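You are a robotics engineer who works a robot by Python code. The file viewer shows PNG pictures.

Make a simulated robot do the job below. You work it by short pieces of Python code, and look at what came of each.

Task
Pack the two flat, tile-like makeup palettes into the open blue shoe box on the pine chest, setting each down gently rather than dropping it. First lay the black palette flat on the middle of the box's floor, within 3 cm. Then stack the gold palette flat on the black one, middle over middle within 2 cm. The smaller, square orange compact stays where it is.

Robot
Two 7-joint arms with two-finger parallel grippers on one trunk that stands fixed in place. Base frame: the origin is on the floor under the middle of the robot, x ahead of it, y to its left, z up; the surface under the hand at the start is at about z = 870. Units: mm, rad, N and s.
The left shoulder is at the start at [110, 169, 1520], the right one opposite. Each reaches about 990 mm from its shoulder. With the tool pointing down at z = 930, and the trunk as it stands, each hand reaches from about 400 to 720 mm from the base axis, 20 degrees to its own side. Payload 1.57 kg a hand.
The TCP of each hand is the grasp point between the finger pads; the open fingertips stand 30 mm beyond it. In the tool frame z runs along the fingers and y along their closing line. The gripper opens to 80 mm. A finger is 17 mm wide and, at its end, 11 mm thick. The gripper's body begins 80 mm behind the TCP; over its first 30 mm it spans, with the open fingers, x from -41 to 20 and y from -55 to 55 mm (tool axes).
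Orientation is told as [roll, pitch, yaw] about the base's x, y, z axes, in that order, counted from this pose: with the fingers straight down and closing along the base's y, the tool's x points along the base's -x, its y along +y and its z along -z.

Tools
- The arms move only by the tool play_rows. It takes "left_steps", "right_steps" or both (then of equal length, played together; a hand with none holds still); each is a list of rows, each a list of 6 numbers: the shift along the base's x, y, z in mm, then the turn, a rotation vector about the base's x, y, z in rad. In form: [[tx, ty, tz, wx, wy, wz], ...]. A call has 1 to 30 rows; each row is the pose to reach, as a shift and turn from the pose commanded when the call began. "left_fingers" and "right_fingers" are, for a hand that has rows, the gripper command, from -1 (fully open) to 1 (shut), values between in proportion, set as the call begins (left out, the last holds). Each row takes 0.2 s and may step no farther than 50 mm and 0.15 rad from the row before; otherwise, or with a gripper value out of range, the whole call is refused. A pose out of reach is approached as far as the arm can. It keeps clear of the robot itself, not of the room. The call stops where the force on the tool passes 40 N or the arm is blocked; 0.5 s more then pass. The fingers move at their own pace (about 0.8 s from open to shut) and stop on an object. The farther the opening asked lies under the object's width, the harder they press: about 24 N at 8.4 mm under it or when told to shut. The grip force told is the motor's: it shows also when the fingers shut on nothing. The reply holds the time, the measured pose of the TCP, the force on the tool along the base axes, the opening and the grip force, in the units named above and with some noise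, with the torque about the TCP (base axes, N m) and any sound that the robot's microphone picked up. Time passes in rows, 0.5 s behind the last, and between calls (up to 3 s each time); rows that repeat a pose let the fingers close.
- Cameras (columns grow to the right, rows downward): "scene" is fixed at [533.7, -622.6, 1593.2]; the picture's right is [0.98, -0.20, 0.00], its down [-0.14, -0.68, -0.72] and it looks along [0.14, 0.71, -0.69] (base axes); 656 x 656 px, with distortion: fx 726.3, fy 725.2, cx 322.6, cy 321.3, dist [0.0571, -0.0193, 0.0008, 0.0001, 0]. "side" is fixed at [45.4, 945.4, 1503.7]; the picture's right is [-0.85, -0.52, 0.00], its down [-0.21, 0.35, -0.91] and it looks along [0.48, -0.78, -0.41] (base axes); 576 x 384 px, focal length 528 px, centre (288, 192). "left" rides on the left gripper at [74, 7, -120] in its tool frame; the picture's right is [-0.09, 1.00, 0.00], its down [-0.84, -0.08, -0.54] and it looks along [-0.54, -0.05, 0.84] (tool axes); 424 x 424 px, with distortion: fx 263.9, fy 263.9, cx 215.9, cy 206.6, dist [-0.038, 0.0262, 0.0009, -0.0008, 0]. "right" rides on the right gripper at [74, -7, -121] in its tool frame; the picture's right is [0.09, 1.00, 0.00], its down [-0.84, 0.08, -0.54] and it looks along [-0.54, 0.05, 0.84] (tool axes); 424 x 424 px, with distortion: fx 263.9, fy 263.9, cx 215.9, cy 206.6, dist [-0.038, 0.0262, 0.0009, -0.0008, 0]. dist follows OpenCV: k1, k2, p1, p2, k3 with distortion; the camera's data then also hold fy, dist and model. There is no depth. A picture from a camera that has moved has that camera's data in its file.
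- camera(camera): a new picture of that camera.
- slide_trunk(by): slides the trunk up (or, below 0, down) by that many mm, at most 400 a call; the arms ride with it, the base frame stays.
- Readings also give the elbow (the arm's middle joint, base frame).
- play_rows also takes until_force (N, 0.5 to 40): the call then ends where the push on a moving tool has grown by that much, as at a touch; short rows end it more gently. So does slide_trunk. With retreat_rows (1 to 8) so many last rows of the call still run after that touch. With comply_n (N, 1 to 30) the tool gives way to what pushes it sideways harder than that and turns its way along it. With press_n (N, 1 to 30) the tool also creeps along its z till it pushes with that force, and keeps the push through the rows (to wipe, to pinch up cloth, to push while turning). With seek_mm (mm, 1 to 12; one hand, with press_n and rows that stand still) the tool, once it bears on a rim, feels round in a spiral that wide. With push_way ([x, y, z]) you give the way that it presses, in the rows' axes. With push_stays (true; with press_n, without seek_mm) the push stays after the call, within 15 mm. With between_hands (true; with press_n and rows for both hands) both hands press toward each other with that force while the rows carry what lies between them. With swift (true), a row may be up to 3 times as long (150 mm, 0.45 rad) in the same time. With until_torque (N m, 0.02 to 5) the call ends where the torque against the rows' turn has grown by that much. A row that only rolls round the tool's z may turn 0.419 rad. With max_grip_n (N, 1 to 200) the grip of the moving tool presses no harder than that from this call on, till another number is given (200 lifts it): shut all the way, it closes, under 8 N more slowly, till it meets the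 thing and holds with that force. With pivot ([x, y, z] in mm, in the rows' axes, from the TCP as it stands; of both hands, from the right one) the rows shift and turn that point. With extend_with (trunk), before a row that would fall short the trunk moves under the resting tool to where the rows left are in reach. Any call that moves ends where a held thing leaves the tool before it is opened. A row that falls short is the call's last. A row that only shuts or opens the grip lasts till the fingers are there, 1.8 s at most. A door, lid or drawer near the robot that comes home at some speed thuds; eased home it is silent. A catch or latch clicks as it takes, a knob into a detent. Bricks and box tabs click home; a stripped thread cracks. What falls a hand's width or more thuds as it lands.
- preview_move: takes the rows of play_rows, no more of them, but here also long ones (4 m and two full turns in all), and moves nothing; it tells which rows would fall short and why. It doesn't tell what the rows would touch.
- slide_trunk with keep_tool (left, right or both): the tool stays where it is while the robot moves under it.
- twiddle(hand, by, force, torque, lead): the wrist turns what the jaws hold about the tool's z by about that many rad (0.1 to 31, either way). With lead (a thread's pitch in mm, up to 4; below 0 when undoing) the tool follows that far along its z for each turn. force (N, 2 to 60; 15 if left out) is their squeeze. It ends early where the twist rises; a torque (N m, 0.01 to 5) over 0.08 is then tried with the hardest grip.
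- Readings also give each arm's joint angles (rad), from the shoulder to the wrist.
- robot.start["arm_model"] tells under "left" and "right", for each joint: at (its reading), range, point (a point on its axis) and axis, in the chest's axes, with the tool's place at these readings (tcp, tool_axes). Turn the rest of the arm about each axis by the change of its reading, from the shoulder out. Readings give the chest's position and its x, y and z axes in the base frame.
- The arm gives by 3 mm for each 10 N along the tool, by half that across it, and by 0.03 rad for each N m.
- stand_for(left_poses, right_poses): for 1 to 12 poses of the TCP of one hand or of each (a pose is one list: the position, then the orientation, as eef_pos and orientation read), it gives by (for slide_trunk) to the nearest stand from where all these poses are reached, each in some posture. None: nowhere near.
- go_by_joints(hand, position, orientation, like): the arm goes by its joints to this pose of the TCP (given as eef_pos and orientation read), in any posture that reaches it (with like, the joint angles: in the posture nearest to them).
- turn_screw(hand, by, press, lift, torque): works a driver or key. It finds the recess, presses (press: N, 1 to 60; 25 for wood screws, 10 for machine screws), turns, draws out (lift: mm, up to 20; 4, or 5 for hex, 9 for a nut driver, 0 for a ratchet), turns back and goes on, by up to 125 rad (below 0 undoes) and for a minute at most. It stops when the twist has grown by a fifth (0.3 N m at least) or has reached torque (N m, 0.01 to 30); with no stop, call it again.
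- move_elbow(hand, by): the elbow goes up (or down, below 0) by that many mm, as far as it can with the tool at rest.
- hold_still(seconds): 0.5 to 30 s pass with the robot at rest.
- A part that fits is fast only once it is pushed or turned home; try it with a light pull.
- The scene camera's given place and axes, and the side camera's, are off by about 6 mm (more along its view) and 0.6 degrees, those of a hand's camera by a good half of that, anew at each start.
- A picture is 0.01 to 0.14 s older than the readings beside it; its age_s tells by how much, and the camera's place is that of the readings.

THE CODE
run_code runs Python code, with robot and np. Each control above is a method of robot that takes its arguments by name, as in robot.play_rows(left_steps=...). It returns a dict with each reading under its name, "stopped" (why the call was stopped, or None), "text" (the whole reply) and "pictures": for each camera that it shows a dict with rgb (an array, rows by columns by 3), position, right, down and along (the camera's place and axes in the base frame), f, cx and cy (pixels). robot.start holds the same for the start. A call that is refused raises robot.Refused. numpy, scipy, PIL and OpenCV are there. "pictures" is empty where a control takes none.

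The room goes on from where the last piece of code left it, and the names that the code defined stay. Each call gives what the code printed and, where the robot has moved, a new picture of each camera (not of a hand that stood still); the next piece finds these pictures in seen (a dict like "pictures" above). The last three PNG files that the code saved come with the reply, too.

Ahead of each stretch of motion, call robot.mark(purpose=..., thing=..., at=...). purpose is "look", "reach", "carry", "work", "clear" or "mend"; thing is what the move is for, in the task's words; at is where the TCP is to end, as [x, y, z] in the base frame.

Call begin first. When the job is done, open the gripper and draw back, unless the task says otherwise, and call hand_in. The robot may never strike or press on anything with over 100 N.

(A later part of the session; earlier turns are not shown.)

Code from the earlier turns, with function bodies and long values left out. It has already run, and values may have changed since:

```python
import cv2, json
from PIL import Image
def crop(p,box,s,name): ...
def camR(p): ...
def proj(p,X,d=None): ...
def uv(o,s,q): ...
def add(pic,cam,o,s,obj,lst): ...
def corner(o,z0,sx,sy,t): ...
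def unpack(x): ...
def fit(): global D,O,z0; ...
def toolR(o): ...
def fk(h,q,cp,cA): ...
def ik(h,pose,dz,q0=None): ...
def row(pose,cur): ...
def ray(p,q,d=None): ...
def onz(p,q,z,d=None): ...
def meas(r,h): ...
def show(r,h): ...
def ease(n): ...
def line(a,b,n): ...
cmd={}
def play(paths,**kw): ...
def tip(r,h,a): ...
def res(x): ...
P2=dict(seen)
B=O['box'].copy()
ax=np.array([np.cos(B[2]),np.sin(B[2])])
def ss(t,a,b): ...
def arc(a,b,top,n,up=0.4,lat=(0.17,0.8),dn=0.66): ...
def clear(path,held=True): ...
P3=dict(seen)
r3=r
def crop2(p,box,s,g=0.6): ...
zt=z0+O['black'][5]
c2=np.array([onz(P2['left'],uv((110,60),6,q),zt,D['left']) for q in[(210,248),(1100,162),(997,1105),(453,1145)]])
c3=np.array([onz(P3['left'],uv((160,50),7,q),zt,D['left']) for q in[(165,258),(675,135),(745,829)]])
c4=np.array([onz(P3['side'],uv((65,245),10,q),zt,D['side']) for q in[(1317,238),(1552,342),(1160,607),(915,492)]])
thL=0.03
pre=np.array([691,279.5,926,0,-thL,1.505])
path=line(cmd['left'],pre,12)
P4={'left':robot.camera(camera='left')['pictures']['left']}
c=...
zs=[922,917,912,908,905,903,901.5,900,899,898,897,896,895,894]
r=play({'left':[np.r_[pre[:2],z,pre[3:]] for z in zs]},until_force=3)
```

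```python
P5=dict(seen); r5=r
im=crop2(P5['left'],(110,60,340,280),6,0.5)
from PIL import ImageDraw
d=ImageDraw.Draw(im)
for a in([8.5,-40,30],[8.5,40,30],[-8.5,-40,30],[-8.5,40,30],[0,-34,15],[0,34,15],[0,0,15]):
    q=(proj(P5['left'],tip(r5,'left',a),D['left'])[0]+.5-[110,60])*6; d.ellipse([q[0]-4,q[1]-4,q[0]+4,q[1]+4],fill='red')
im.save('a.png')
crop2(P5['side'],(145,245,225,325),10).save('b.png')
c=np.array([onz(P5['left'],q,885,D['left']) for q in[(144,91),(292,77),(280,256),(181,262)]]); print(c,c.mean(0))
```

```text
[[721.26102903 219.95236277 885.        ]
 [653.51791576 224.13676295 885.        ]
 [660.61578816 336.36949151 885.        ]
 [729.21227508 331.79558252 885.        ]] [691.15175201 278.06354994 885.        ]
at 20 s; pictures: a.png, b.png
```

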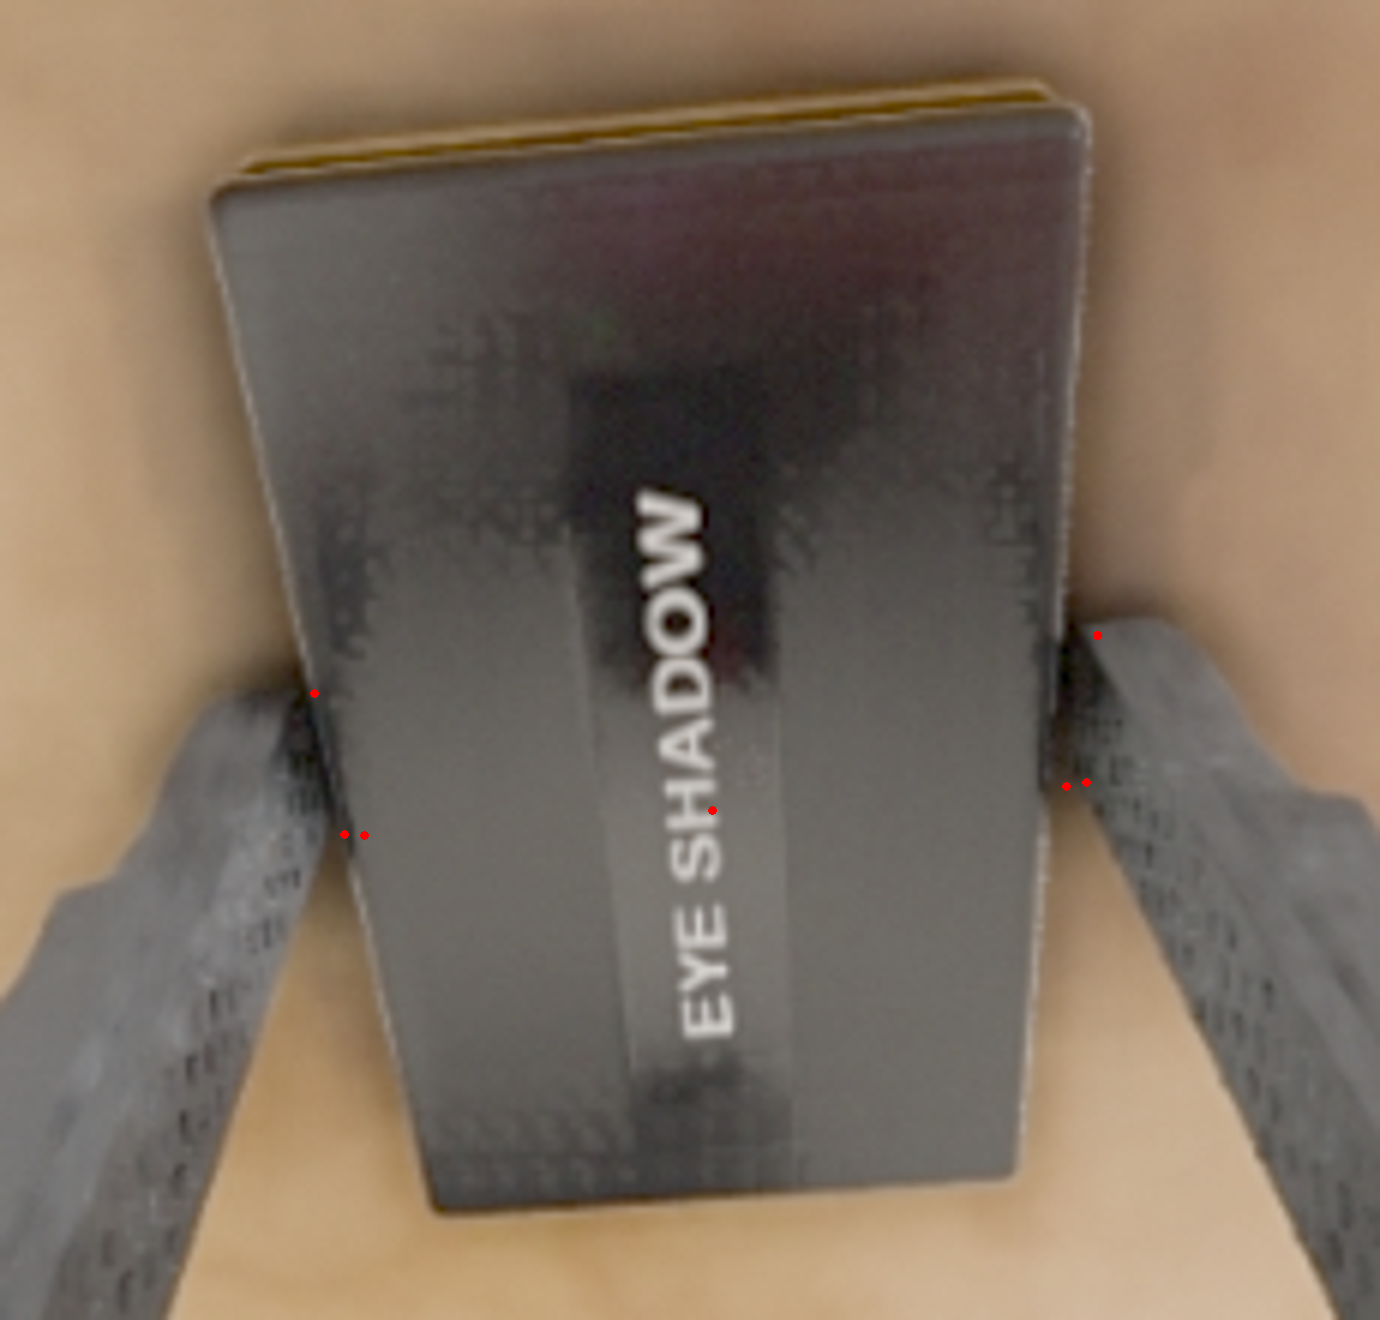

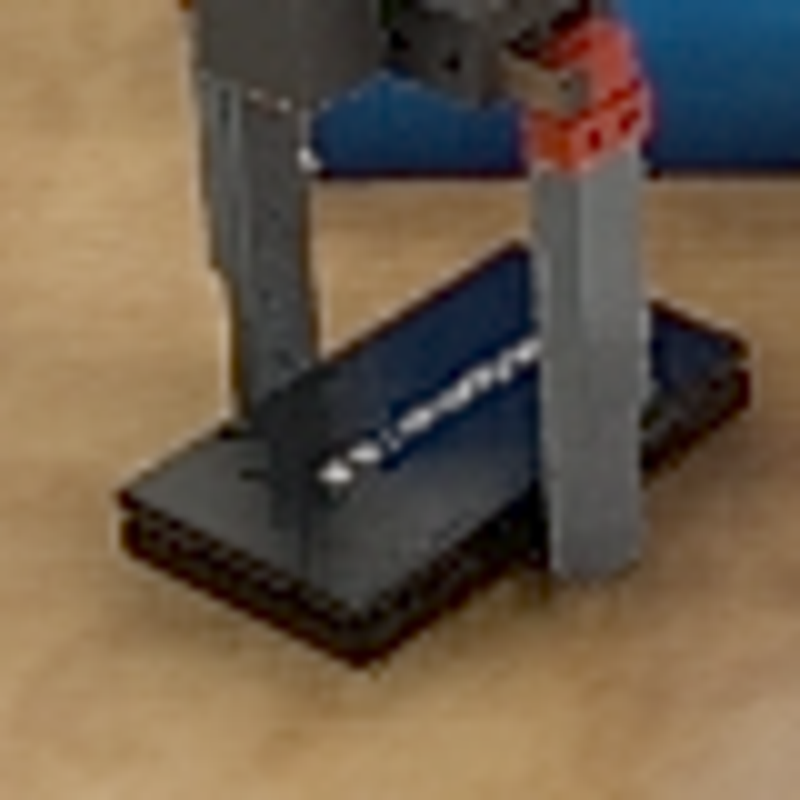

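```python
robot.mark(purpose='mend',thing='black palette',at=[690,279.5,913])
g=cmd['left']+[0,-1.5,0.6,0,0,0]
r=play({'left':[g]},left_fingers=1)
if r['left_grip_force']<20: r=play({'left':[g]},left_fingers=1)
rgL=r
Pa=robot.camera(camera='left')['pictures']['left']
r=play({'left':line(g,g+[0,0,13,0,0,0],4)})
Pb=robot.camera(camera='left')['pictures']['left']
Ps=robot.camera(camera='side')['pictures']['side']
rc=robot.camera(camera='left'); Pc=rc['pictures']['left']; print(rc['text'][:300])
c=Image.new('RGB',(1800,720))
for i,p in enumerate((Pa,Pb,Pc)): c.paste(crop2(p,(120,50,320,290),3),(600*i,0))
c.save('a.png'); crop2(Ps,(145,245,225,325),10).save('b.png')
```

```text
stopped None t 20.6 left [689.7   279.4   900.7     0.005  -0.027   1.505] F [-0.3, -0.4, -1.2] T [-0.05, 0.06, -0.01] w 69.3 g 24.0 q [0.747, 0.531, -0.387, 0.007, -0.014, -0.538, 1.532] chest [3.2, 0.4, 1259.4]
stopped None t 22.0 left [689.6   278.8   914.2    -0.001  -0.031   1.51 ] F [0.0, 0.1, 0.0] T [-0.01, 0.02, -0.01] w 69.3 g 23.9 q [0.768, 0.536, -0.403, 0.014, -0.007, -0.55, 1.545] chest [3.2, 0.4, 1259.4]
taken
at 22 s; pictures: scene, left, side, a.png, b.png
```

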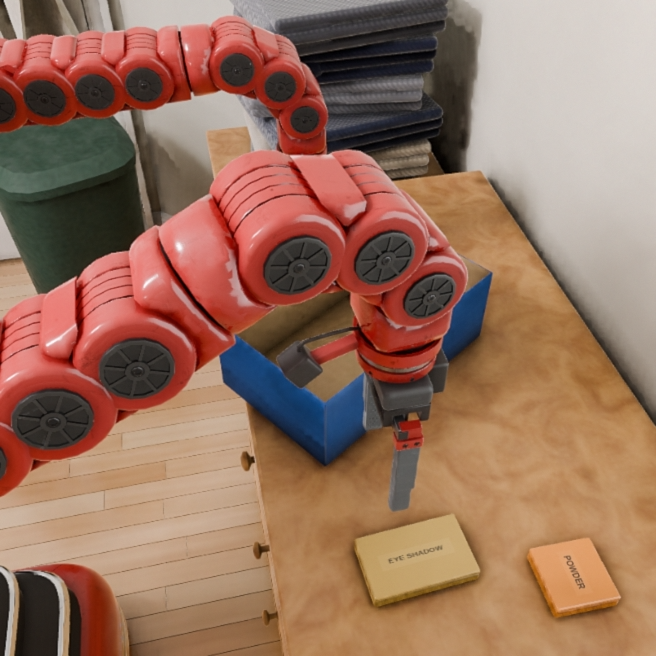

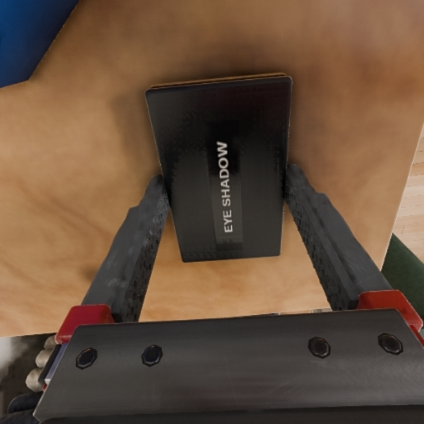

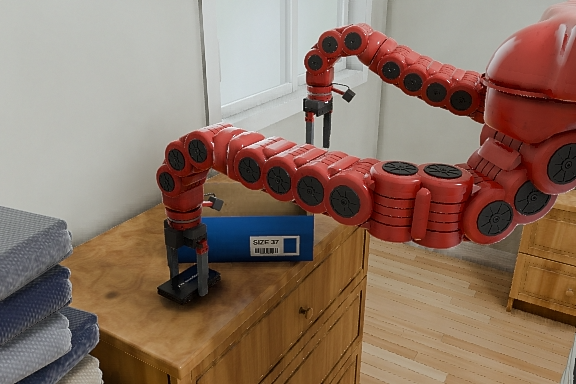

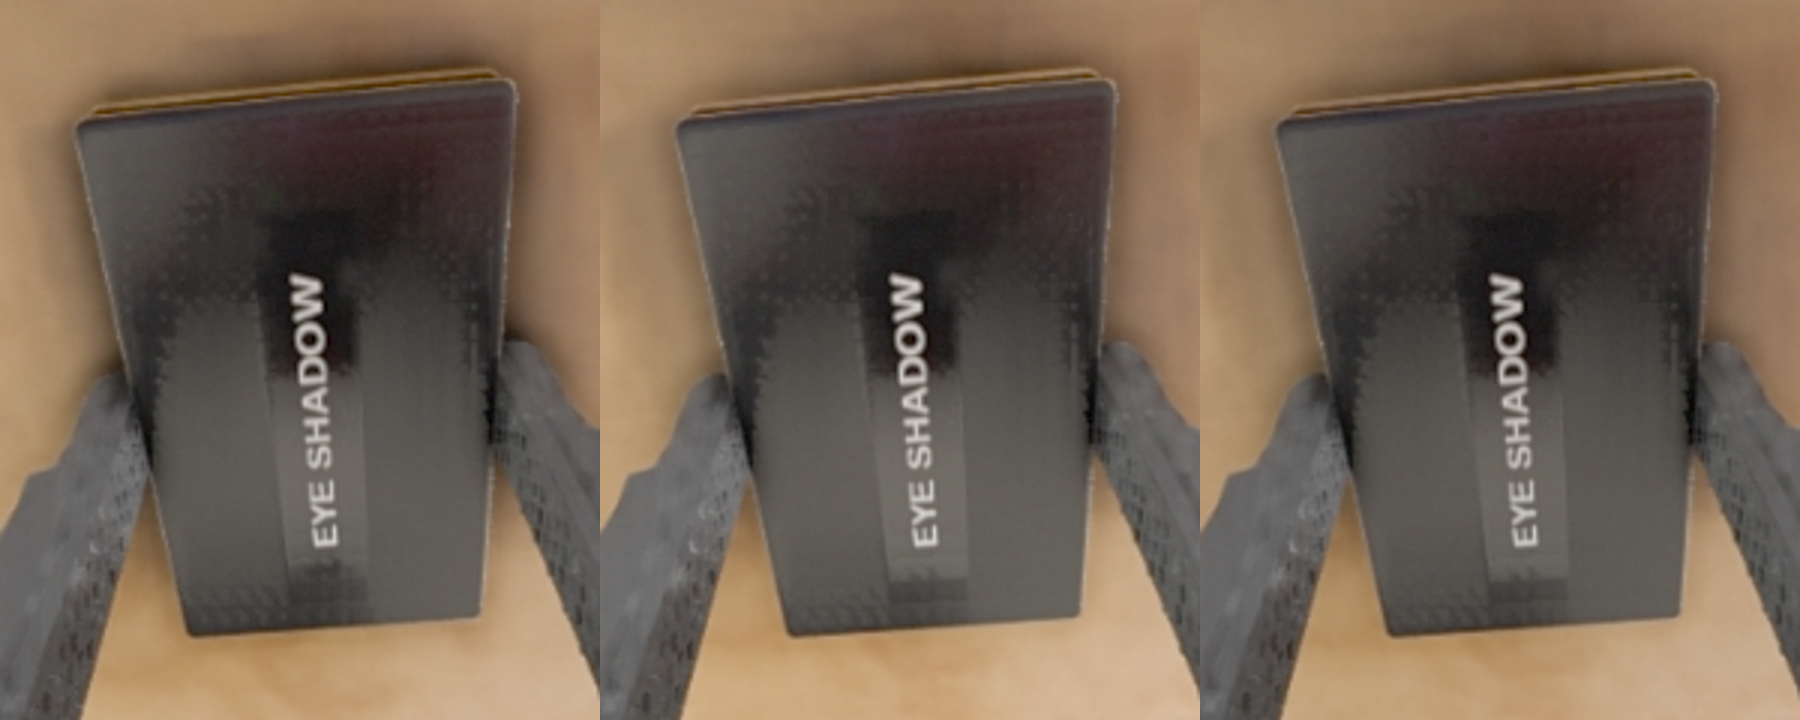

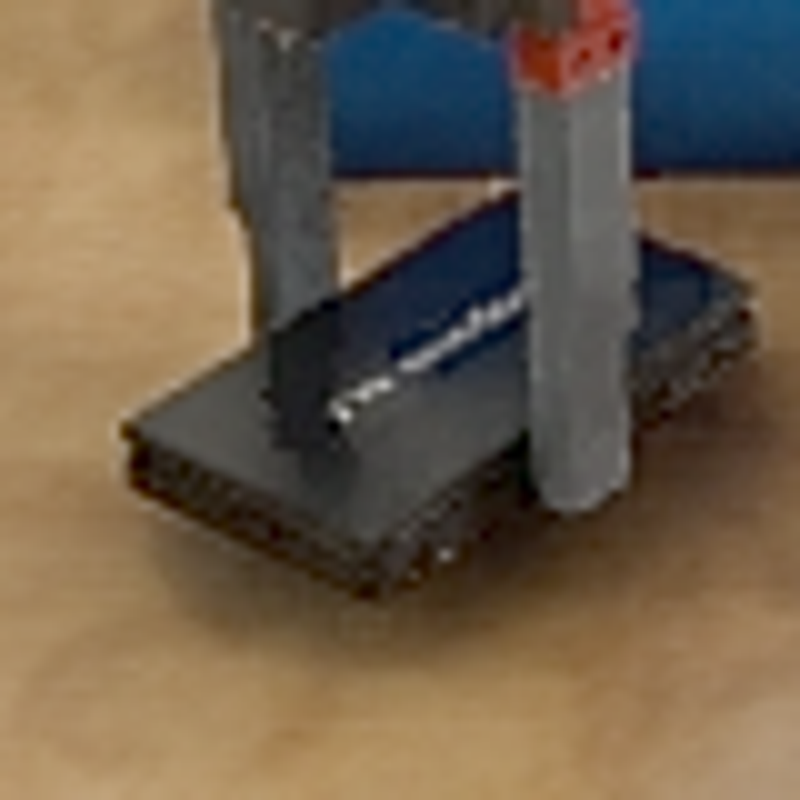

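```python
def shift(a,b,box=(205,135,240,240)):
    f=lambda p:cv2.cvtColor(np.asarray(p['rgb']),cv2.COLOR_RGB2GRAY)[box[1]:box[3],box[0]:box[2]].astype(np.float32)
    _,W=cv2.findTransformECC(f(a),f(b),np.eye(2,3,dtype=np.float32),cv2.MOTION_TRANSLATION); return W[:,2]
sh=shift(Pa,seen['left']); print(shift(Pa,Pb),sh)
cmd['left']=np.array([689.7,279.1,914,0.002,-0.029,1.507])
tgt=np.array([714.5,40,916,0.002,-0.028,B[2]])
path=arc(cmd['left'],tgt,1042,30,up=0.38,lat=(0.2,0.8),dn=0.66)
cl=clear(path); print(cl)
pv=robot.preview_move(left_steps=[row(p,cmd['left']) for p in path[:-1]+[tgt-[0,0,16,0,0,0]]])['text']; print(pv)
if 'every row' in pv and cl.min()>18 and np.abs(sh).max()<0.25:
    robot.mark(purpose='carry',thing='black palette',at=[714.5,40,903])
    r=play({'left':path})
```

```text
[-0.00616914  0.00254417] [-0.01006203  0.00361522]
[22. 28. 50.]
every row is in reach
stopped None t 29.3 left [714.2    40.2   916.7    -0.003  -0.028   0.589] F [-0.1, 0.4, -0.9] T [0.01, -0.02, 0.02] w 69.3 g 23.6 q [0.089, 0.555, -0.211, -0.016, 0.016, -0.524, 0.923] chest [3.8, -1.1, 1259.9]
at 29 s; pictures: scene, left, side
```

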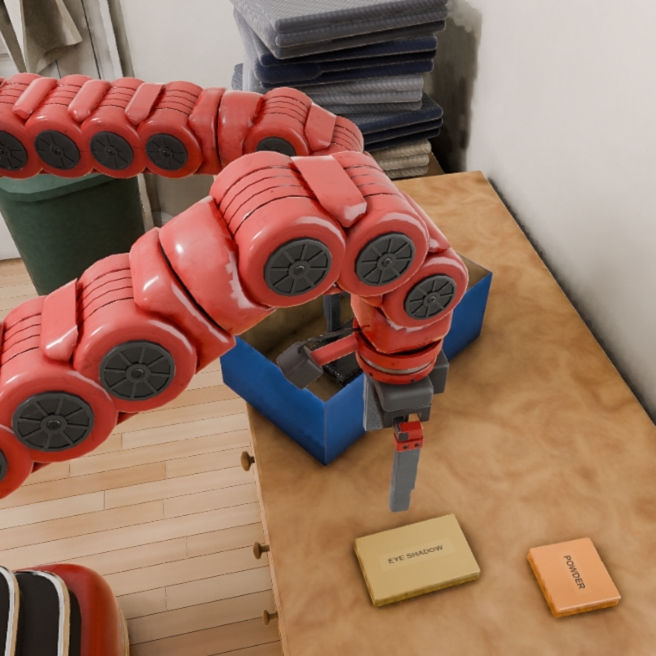

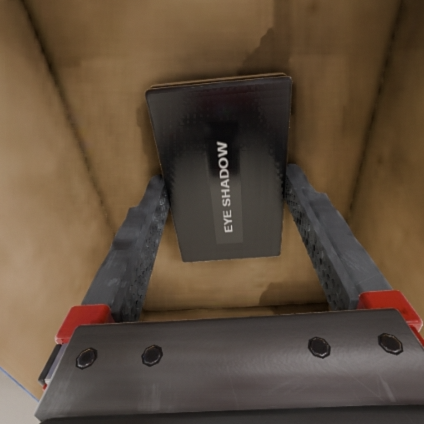

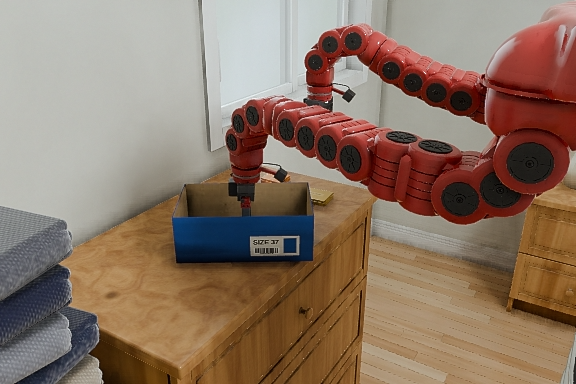

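```python
robot.mark(purpose='carry',thing='black palette',at=[714.5,40,903])
zs=[913,910,907.5,906,905,904,903,902,901,900,899,898,897]
r=play({'left':[np.r_[tgt[:2],z,tgt[3:]] for z in zs]},until_force=3)
rpl=r
if r['stopped'] and 'force' in r['stopped'] and r['left_eef_pos'][2]<906:
    robot.mark(purpose='clear',thing='black palette',at=[660,290,1070])
    r=play({'left':[cmd['left']+[0,0,0.5,0,0,0]]},left_fingers=-1)
    print([l for l in r['text'].split('\n') if 'heard' in l]); show(r,'right')
```

```text
stopped stopped in row 10 (left hand): the force on the tool changed by as much as was asked; the commanded pose now lies on the row's line, as far along as the tool got t 31.7 left [713.8    39.3   905.     -0.002  -0.028   0.589] F [-0.6, -0.2, 0.2] T [0.03, 0.06, -0.02] w 69.3 g 24.1 q [0.079, 0.545, -0.204, -0.012, 0.003, -0.518, 0.92] chest [3.7, -1.0, 1259.8]
stopped None t 32.4 left [715.4    39.7   904.      0.     -0.026   0.589] F [0.0, 0.0, -0.2] T [0.0, -0.01, -0.03] w 79.9 g 0.1 q [0.058, 0.539, -0.188, -0.005, -0.003, -0.525, 0.911] chest [3.6, -1.1, 1259.9]
[]
stopped None t 32.4 right [ 672.8   -236.9   1054.3      0.003    0.003    0.   ] F [0.2, -0.6, -0.5] T [0.0, -0.01, 0.02] w 79.9 g 0.1 q [0.82, 0.593, -0.45, 0.094, 0.187, -0.689, 0.162] chest [3.6, -1.1, 1259.9]
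at 32 s; pictures: scene, left, side
```

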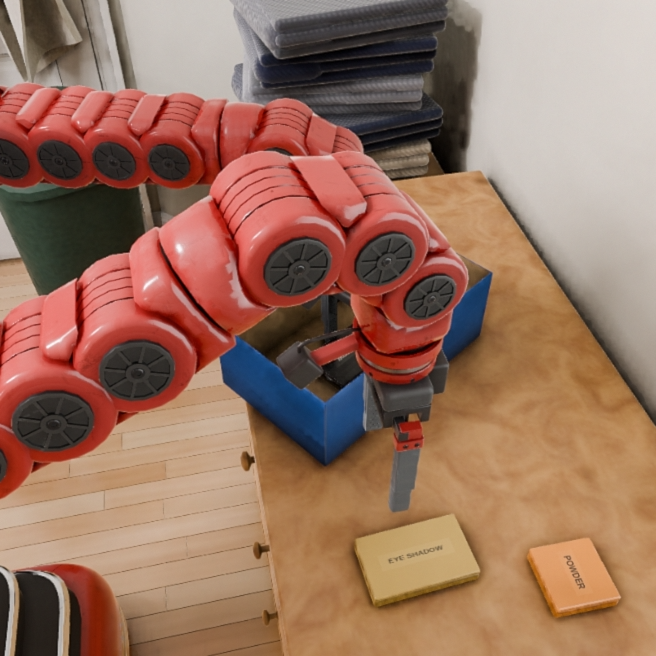

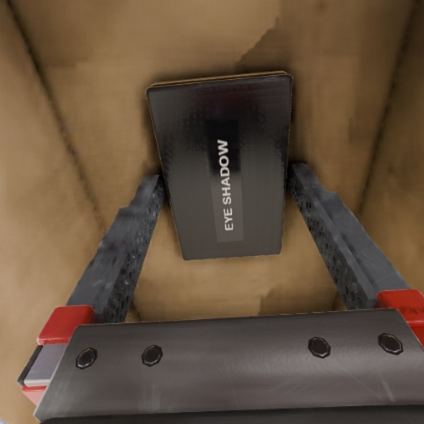

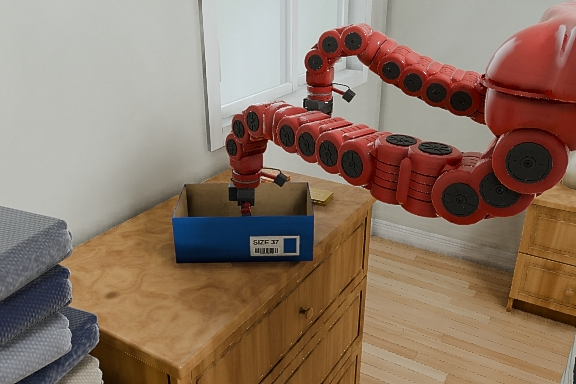

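```python
P6=dict(seen)
c=np.array([onz(P6['left'],q,889,D['left']) for q in[(146,88),(293,74),(281,253),(183,260)]]); print(c.mean(0))
a=cmd['left'].copy(); b=np.array([655,285,1060,0,-0.03,0.586])
path=[]
for t in np.arange(1,19)/18:
    p=a+(b-a)*ss(t,0.3,1); p[2]=a[2]+(b[2]-a[2])*ss(t,0,0.52); path.append(p)
cl=clear(path,False); print(cl)
pv=robot.preview_move(left_steps=[row(p,cmd['left']) for p in path])['text']; print(pv)
assert 'every row' in pv and cl.min()>20
robot.mark(purpose='clear',thing='black palette',at=list(b[:3]))
r=play({'left':path})
assert r['stopped'] is None
cmd['right']=np.array([672.6,-236.8,1055,0.003,0.003,0])
for thR in(0.08,0.1,0.12,0.14):
    gR=np.array([706,-262,900,0,-thR,0.069]); preR=gR+[0,0,28,0,0,0]
    R=[preR,gR,gR+[0,0,142,0,0,0],[713,39,1042,0,-thR,0.587],[713,39,916,0,-thR,0.587]]
    pv=robot.preview_move(right_steps=[row(p,cmd['right']) for p in R])['text']; print(thR,pv[:200])
    if 'every row' in pv: break
assert 'every row' in pv
robot.mark(purpose='reach',thing='gold palette',at=list(gR[:3]))
r=play({'right':line(cmd['right'],preR,11)},right_fingers=-1); r7=r
P7={'right':robot.camera(camera='right')['pictures']['right']}
crop2(P7['right'],(120,50,330,260),6,1).save('a.png')
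```

```text
[710.39472665  39.8681869  889.        ]
[999.  38.  58.]
every row is in reach
stopped None t 37.0 left [ 656.5    284.4   1057.6      0.      -0.028    0.581] F [0.2, -0.8, -0.2] T [-0.02, -0.01, -0.03] w 79.9 g 0.0 q [1.002, 0.588, -0.513, 0.112, 0.173, -0.696, 0.686] chest [4.3, -1.4, 1258.9]
0.08 every row is in reach
stopped None t 40.5 right [ 702.3   -262.9    929.6     -0.003   -0.082    0.064] F [0.0, -0.3, 0.5] T [-0.06, 0.0, -0.04] w 79.9 g 0.0 q [0.831, 0.557, -0.45, 0.002, 0.075, -0.518, 0.007] chest [4.2, -1.4, 1258.9]
at 41 s; pictures: scene, right, left, side, a.png
```

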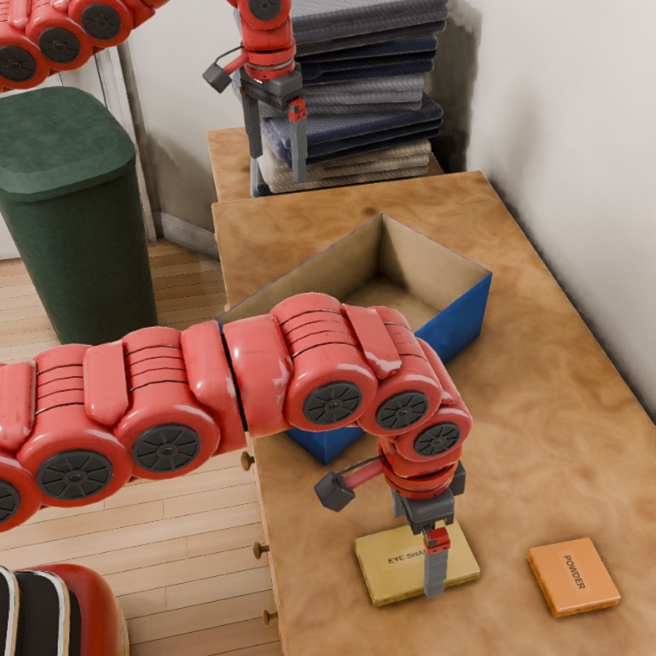

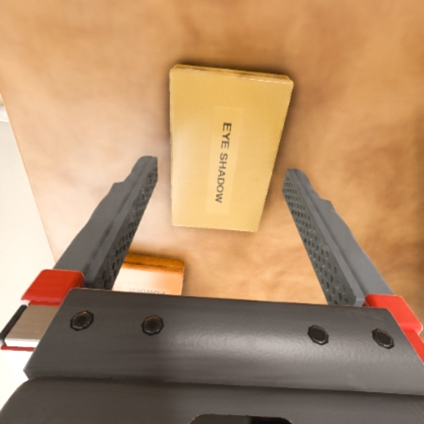

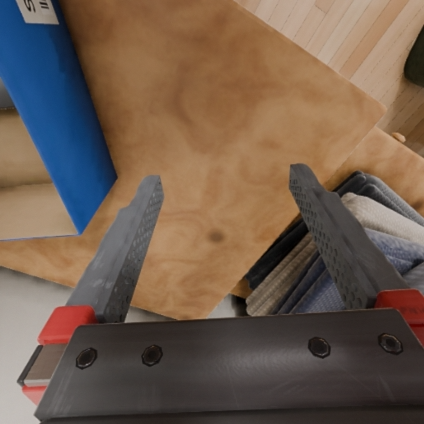

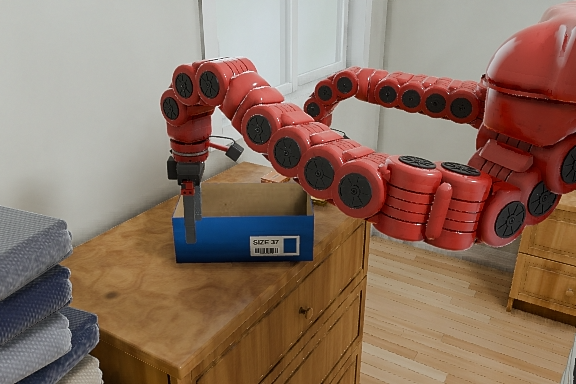

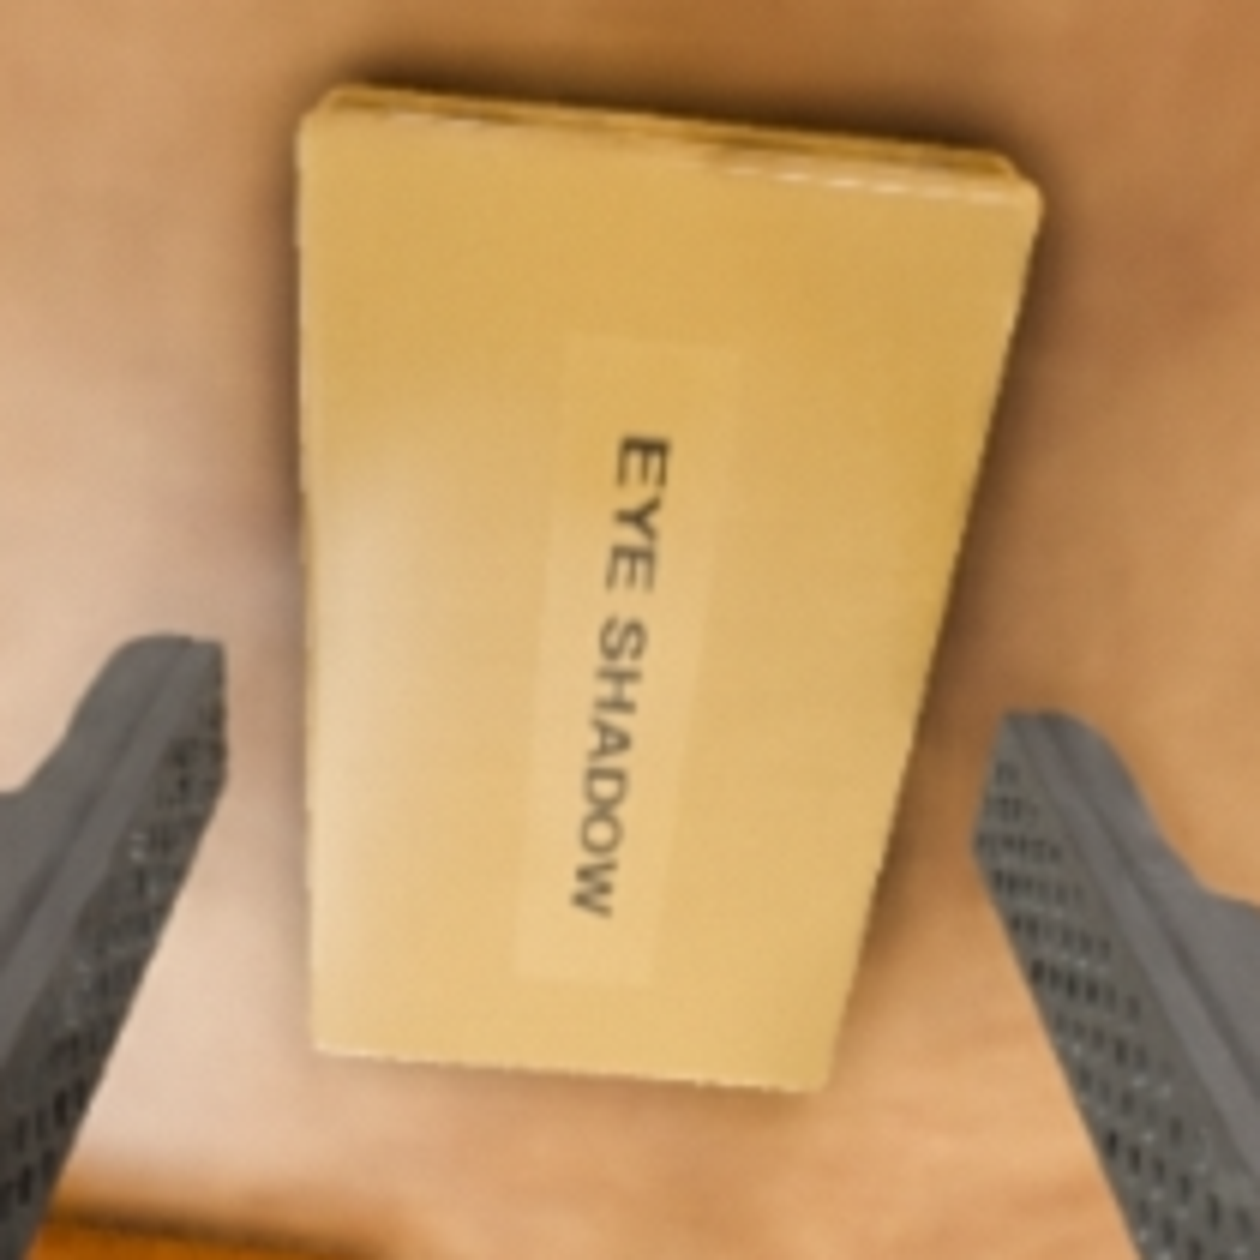

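```python
for pic in(P7['right'],seen['right']):
  for d in(D['right'],None):
    c=np.array([onz(pic,uv((120,50),6,q),885.5,d) for q in[(297,106),(1047,190),(826,1093),(313,1054)]]); 
    v=(c[2]+c[3]-c[0]-c[1])/2; w=(c[1]+c[2]-c[0]-c[3])/2
    print(c.mean(0),np.arctan2(v[1],v[0]),np.linalg.norm(v),np.linalg.norm(w),pic['position'])
    f=np.array([onz(pic,uv((120,50),6,q),899.6,d) for q in[(222,645),(1005,712),(228,785),(972,848)]]); print(' tips',f.mean(0))
print(tip(r7,'right',[0,0,30]))
```

```text
[ 706.46379401 -261.59209944  885.5       ] 0.06915533192039698 114.35595154182292 69.22872556255084 [ 622.3 -274.7 1042.3]
 tips [ 704.92542901 -262.27324237  899.6       ]
[ 706.69865527 -258.7206117   885.5       ] 0.06966870872287295 113.43188626970625 68.68833557095469 [ 622.3 -274.7 1042.3]
 tips [ 705.10572929 -259.45926445  899.6       ]
[ 706.46379401 -261.59209944  885.5       ] 0.06915533192039698 114.35595154182292 69.22872556255084 [ 622.3 -274.7 1042.3]
 tips [ 704.92542901 -262.27324237  899.6       ]
[ 706.69865527 -258.7206117   885.5       ] 0.06966870872287295 113.43188626970625 68.68833557095469 [ 622.3 -274.7 1042.3]
 tips [ 705.10572929 -259.45926445  899.6       ]
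[ 704.75795839 -262.83266003  899.70093804]
at 41 s; pictures: none, as the robot has not moved
```

```python
cmd['right']=meas(r7,'right')
gR=np.array([704.3,-262.1,901,-0.001,-0.082,0.069])
robot.mark(purpose='reach',thing='gold palette',at=list(gR[:3]))
zs=[925,920,915,910,906,903.5,902,901,900,899,898,897,896,895]
r=play({'right':[np.r_[gR[:2],z,gR[3:]] for z in zs]},until_force=3)
if r['right_eef_pos'][2]<902.5:
    g=cmd['right']+[0,0,0.4,0,0,0]
    r=play({'right':[g]},right_fingers=1)
rgR=r
```

```text
stopped stopped in row 12 (right hand): the force on the tool changed by as much as was asked; the commanded pose now lies on the row's line, as far along as the tool got t 43.4 right [ 706.4   -261.     900.7      0.      -0.08     0.072] F [0.5, 0.2, -0.1] T [0.03, -0.01, -0.01] w 79.8 g 0.1 q [0.777, 0.546, -0.417, -0.016, 0.051, -0.49, -0.017] chest [4.1, -1.2, 1258.9]
stopped None t 44.6 right [ 706.3   -261.4    901.2     -0.001   -0.078    0.072] F [-0.3, 0.4, 0.4] T [-0.01, -0.05, -0.01] w 69.4 g 23.5 q [0.775, 0.546, -0.415, -0.016, 0.051, -0.49, -0.017] chest [4.1, -1.3, 1258.9]
at 45 s; pictures: scene, right, side
```

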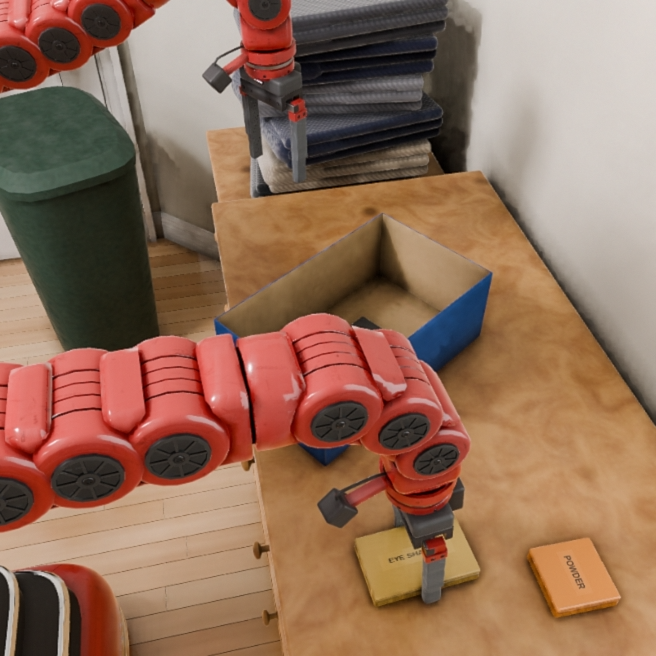

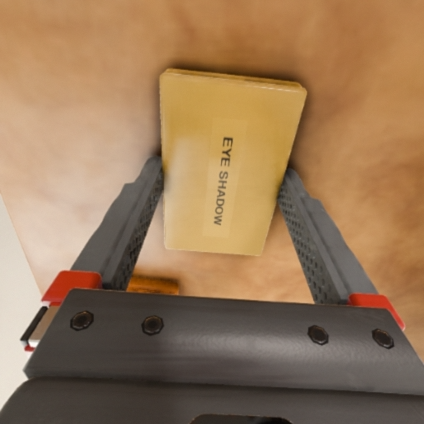

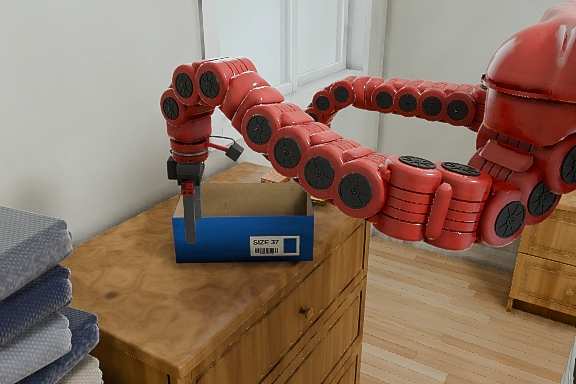

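```python
P8=dict(seen)
k=onz(P8['scene'],(362,316.5),889.5,D['scene']); print('black centre from scene corner',k[:2]-57*ax-34.6*np.array([-ax[1],ax[0]]))
cmd['right']=meas(rgR,'right'); g=cmd['right'].copy()
tgtR=np.array([712,39.3,934,-0.001,-0.079,0.589])
g2=g+[0,0,13,0,0,0]
path=arc(g2,tgtR,1044,30,up=0.38,lat=(0.16,0.8),dn=0.67)
cl=clear(path); print(cl)
pv=robot.preview_move(right_steps=[row(p,g) for p in path[:-1]+[tgtR-[0,0,18,0,0,0]]])['text']; print(pv)
assert 'every row' in pv and cl.min()>18
robot.mark(purpose='carry',thing='gold palette',at=[712,39.3,920])
r=play({'right':line(g,g2,3)})
pic=r['pictures'].get('right') or robot.camera(camera='right')['pictures']['right']
sh=shift(P8['right'],pic,(205,130,245,232)); print(sh)
if r['stopped'] is None and np.abs(sh).max()<0.25:
    r=play({'right':path})
r9=r
```

```text
black centre from scene corner [711.90969224  38.21342965]
[24. 29. 65.]
every row is in reach
stopped None t 45.7 right [ 706.1   -261.4    912.6     -0.001   -0.076    0.072] F [-0.1, -0.2, -0.9] T [-0.03, 0.02, 0.01] w 69.4 g 23.6 q [0.782, 0.55, -0.421, -0.009, 0.059, -0.504, -0.014] chest [4.4, -1.4, 1258.9]
[ 0.01323078 -0.01889877]
stopped None t 53.1 right [711.3    38.8   933.3    -0.002  -0.082   0.589] F [0.1, -1.0, -1.7] T [0.01, 0.01, -0.02] w 69.4 g 23.8 q [-0.098, 0.517, -0.157, 0.059, 0.003, -0.567, -0.176] chest [4.6, 0.7, 1257.0]
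at 53 s; pictures: scene, right, side
```

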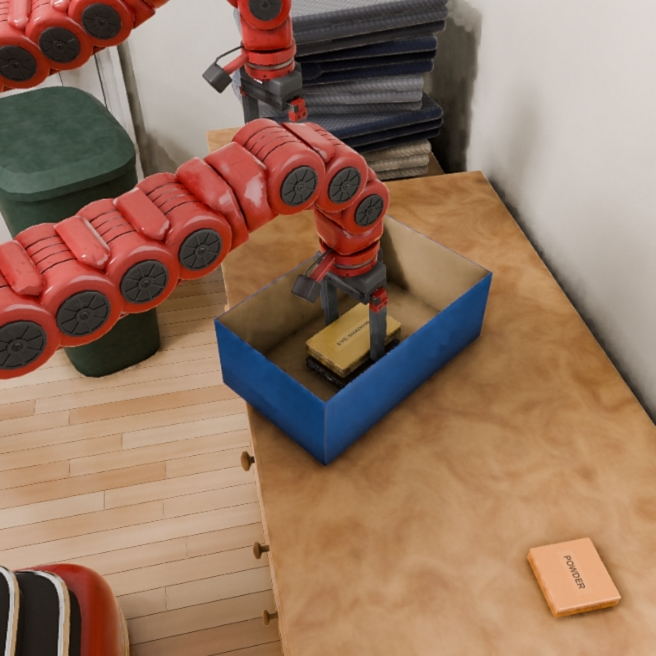

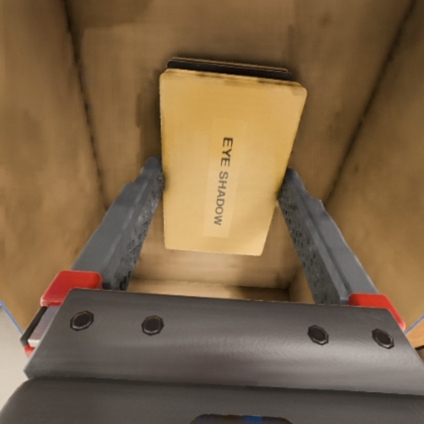

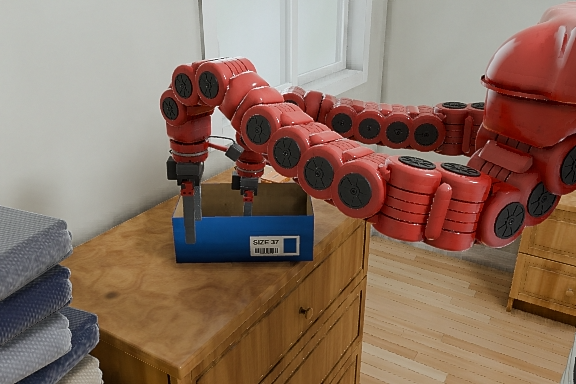

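```python
p=seen['right']
eb=np.array([onz(p,q,889.5,D['right']) for q in[(166,60.5),(293,73)]]).mean(0)
eg=np.array([onz(p,q,917.7,D['right']) for q in[(159,73),(307.5,90)]]).mean(0)
print(eb,eg,eb-eg)
dxy=(eb-eg)[:2]; assert np.linalg.norm(dxy)<7
robot.mark(purpose='carry',thing='gold palette',at=[float(tgtR[0]+dxy[0]),float(tgtR[1]+dxy[1]),921])
zs=[931,928,925.5,924,923,922,921,920,919,918,917,916,915,914]
r=play({'right':[np.r_[tgtR[:2]+dxy*min(1,(i+1)/2),z,tgtR[3:]] for i,z in enumerate(zs)]},until_force=3)
if r['stopped'] and 'force' in r['stopped'] and r['right_eef_pos'][2]<923:
    robot.mark(purpose='clear',thing='gold palette',at=[620,-120,1100])
    r=play({'right':[cmd['right']+[0,0,0.5,0,0,0]]},right_fingers=-1)
    print([l for l in r['text'].split('\n') if 'heard' in l])
```

```text
[664.18916713   5.75821824 889.5       ] [664.57666722   7.65576361 917.7       ] [ -0.38750009  -1.89754536 -28.2       ]
stopped stopped in row 8 (right hand): the force on the tool changed by as much as was asked; the commanded pose now lies on the row's line, as far along as the tool got t 55.2 right [711.1    37.5   924.3    -0.002  -0.083   0.589] F [0.4, 0.1, -1.2] T [0.01, 0.0, -0.04] w 69.4 g 23.7 q [-0.106, 0.497, -0.15, 0.079, -0.012, -0.572, -0.188] chest [4.5, 2.4, 1259.9]
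at 55 s; pictures: scene, right, side
```

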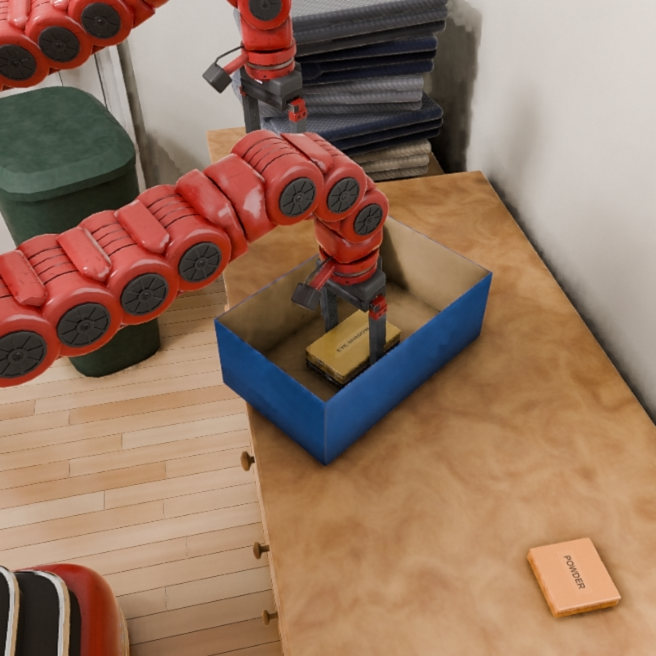

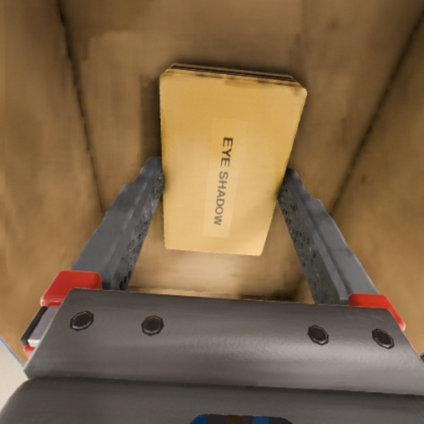

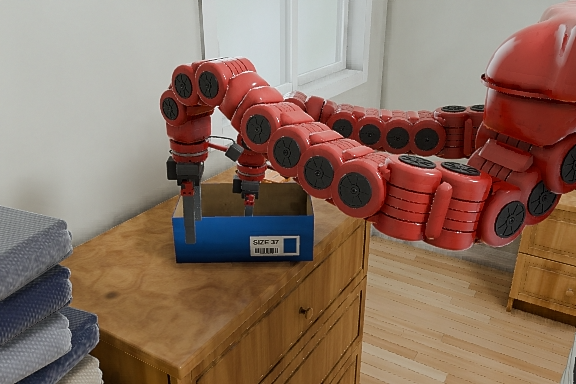

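```python
robot.mark(purpose='carry',thing='gold palette',at=[711.1,37.5,921])
a=cmd['right'].copy()
r=play({'right':[a-[0,0,d,0,0,0] for d in(0.8,1.5,2.1,2.7,3.2,3.7,4.2,4.7,5.2,5.7,6.2)]},until_force=3)
crop2(robot.camera(camera='scene')['pictures']['scene'],(285,285,425,400),8,0.6).save('a.png')
```

```text
stopped stopped in row 3 (right hand): the force on the tool changed by as much as was asked; the commanded pose now lies on the row's line, as far along as the tool got t 56.4 right [710.7    38.3   923.3    -0.002  -0.083   0.589] F [0.5, 1.3, 0.4] T [0.04, 0.11, -0.05] w 69.4 g 24.5 q [-0.106, 0.497, -0.15, 0.077, -0.012, -0.572, -0.187] chest [4.5, 2.5, 1259.9]
at 56 s; pictures: scene, side, a.png
```

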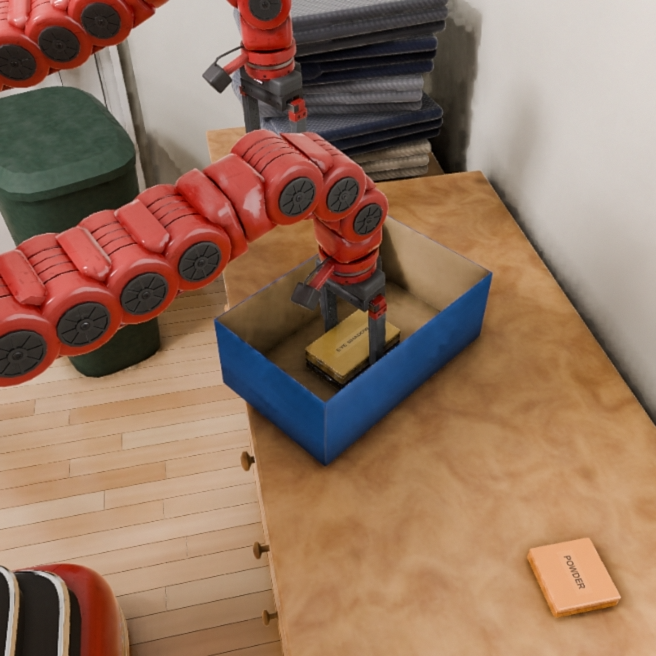

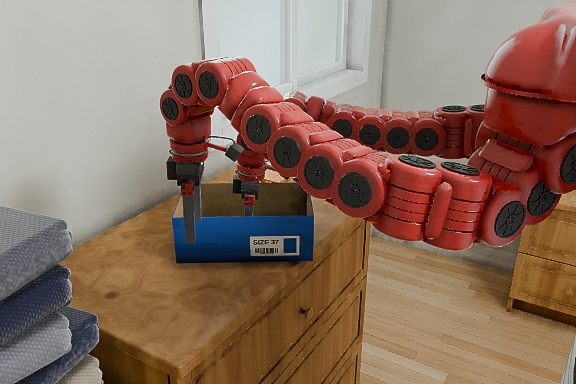

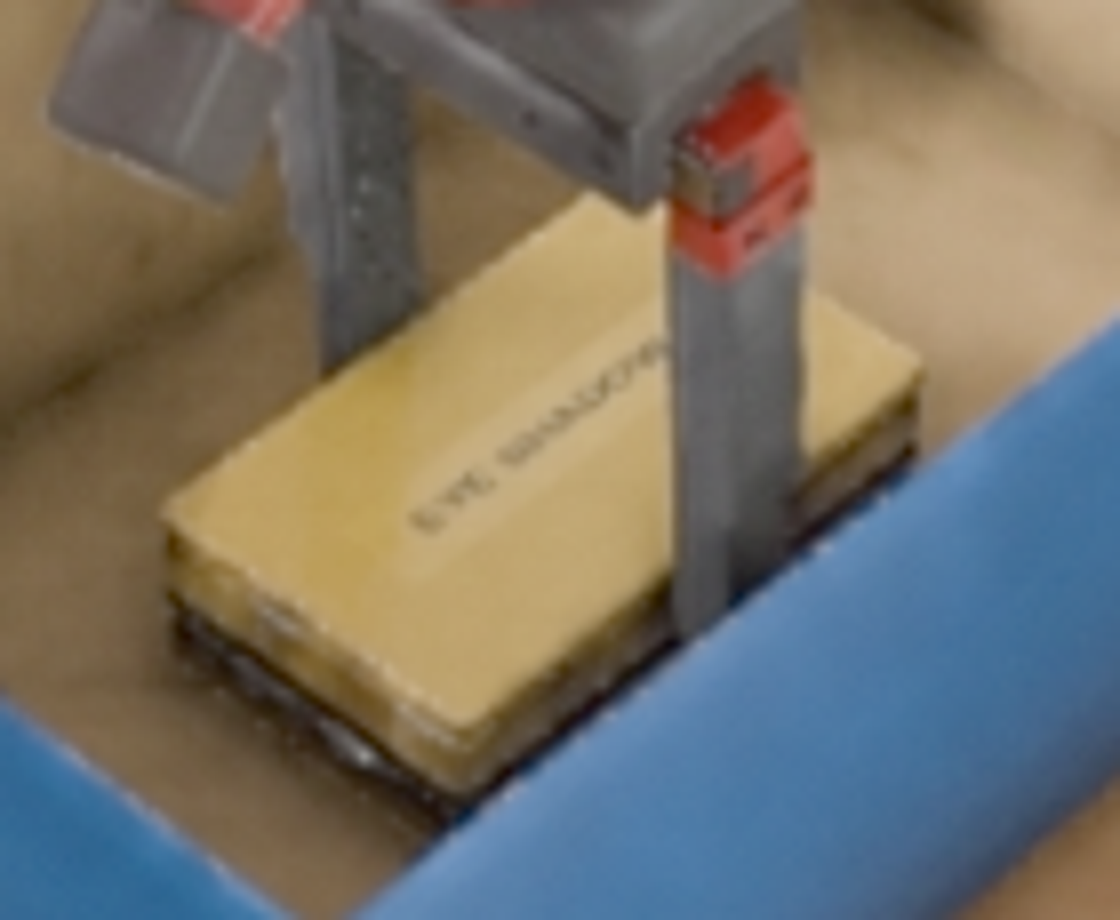

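```python
a=cmd['right'].copy(); b=np.array([610,-130,1120,0,-0.08,0.45])
path=[]
for t in np.arange(1,19)/18:
    p=a+(b-a)*ss(t,0.3,1); p[2]=a[2]+(b[2]-a[2])*ss(t,0,0.75); path.append(p)
cl=clear(path,False); print(cl)
pv=robot.preview_move(right_steps=[row(p,a) for p in path])['text']; print(pv)
assert 'every row' in pv and cl.min()>20
robot.mark(purpose='clear',thing='gold palette',at=list(b[:3]))
r=play({'right':[a]},right_fingers=-1); print([l for l in r['text'].split('\n') if 'heard' in l])
assert r['right_width']>78
r=play({'right':path}); print([l for l in r['text'].split('\n') if 'heard' in l])
```

```text
[999.  41.  58.]
right hand would fall short: row 13, 14, 15, 16, 17, 18 (row 13: joint 2, 6 at its end (1 is at the shoulder); short by 13.0 mm and 0.017 rad; no clear posture reaches the last pose from here; it does with the tool turned by [0.471, 0.227, 0.035] rad about the base axes; with extend_with the robot looks for a place from which the rows are in reach)
Traceback (most recent call last):
  File "code27", line 8, in <module>
    assert 'every row' in pv and cl.min()>20
           ^^^^^^^^^^^^^^^^^^^^^^^^^^^^^^^^^
AssertionError
at 56 s; pictures: scene, side
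```

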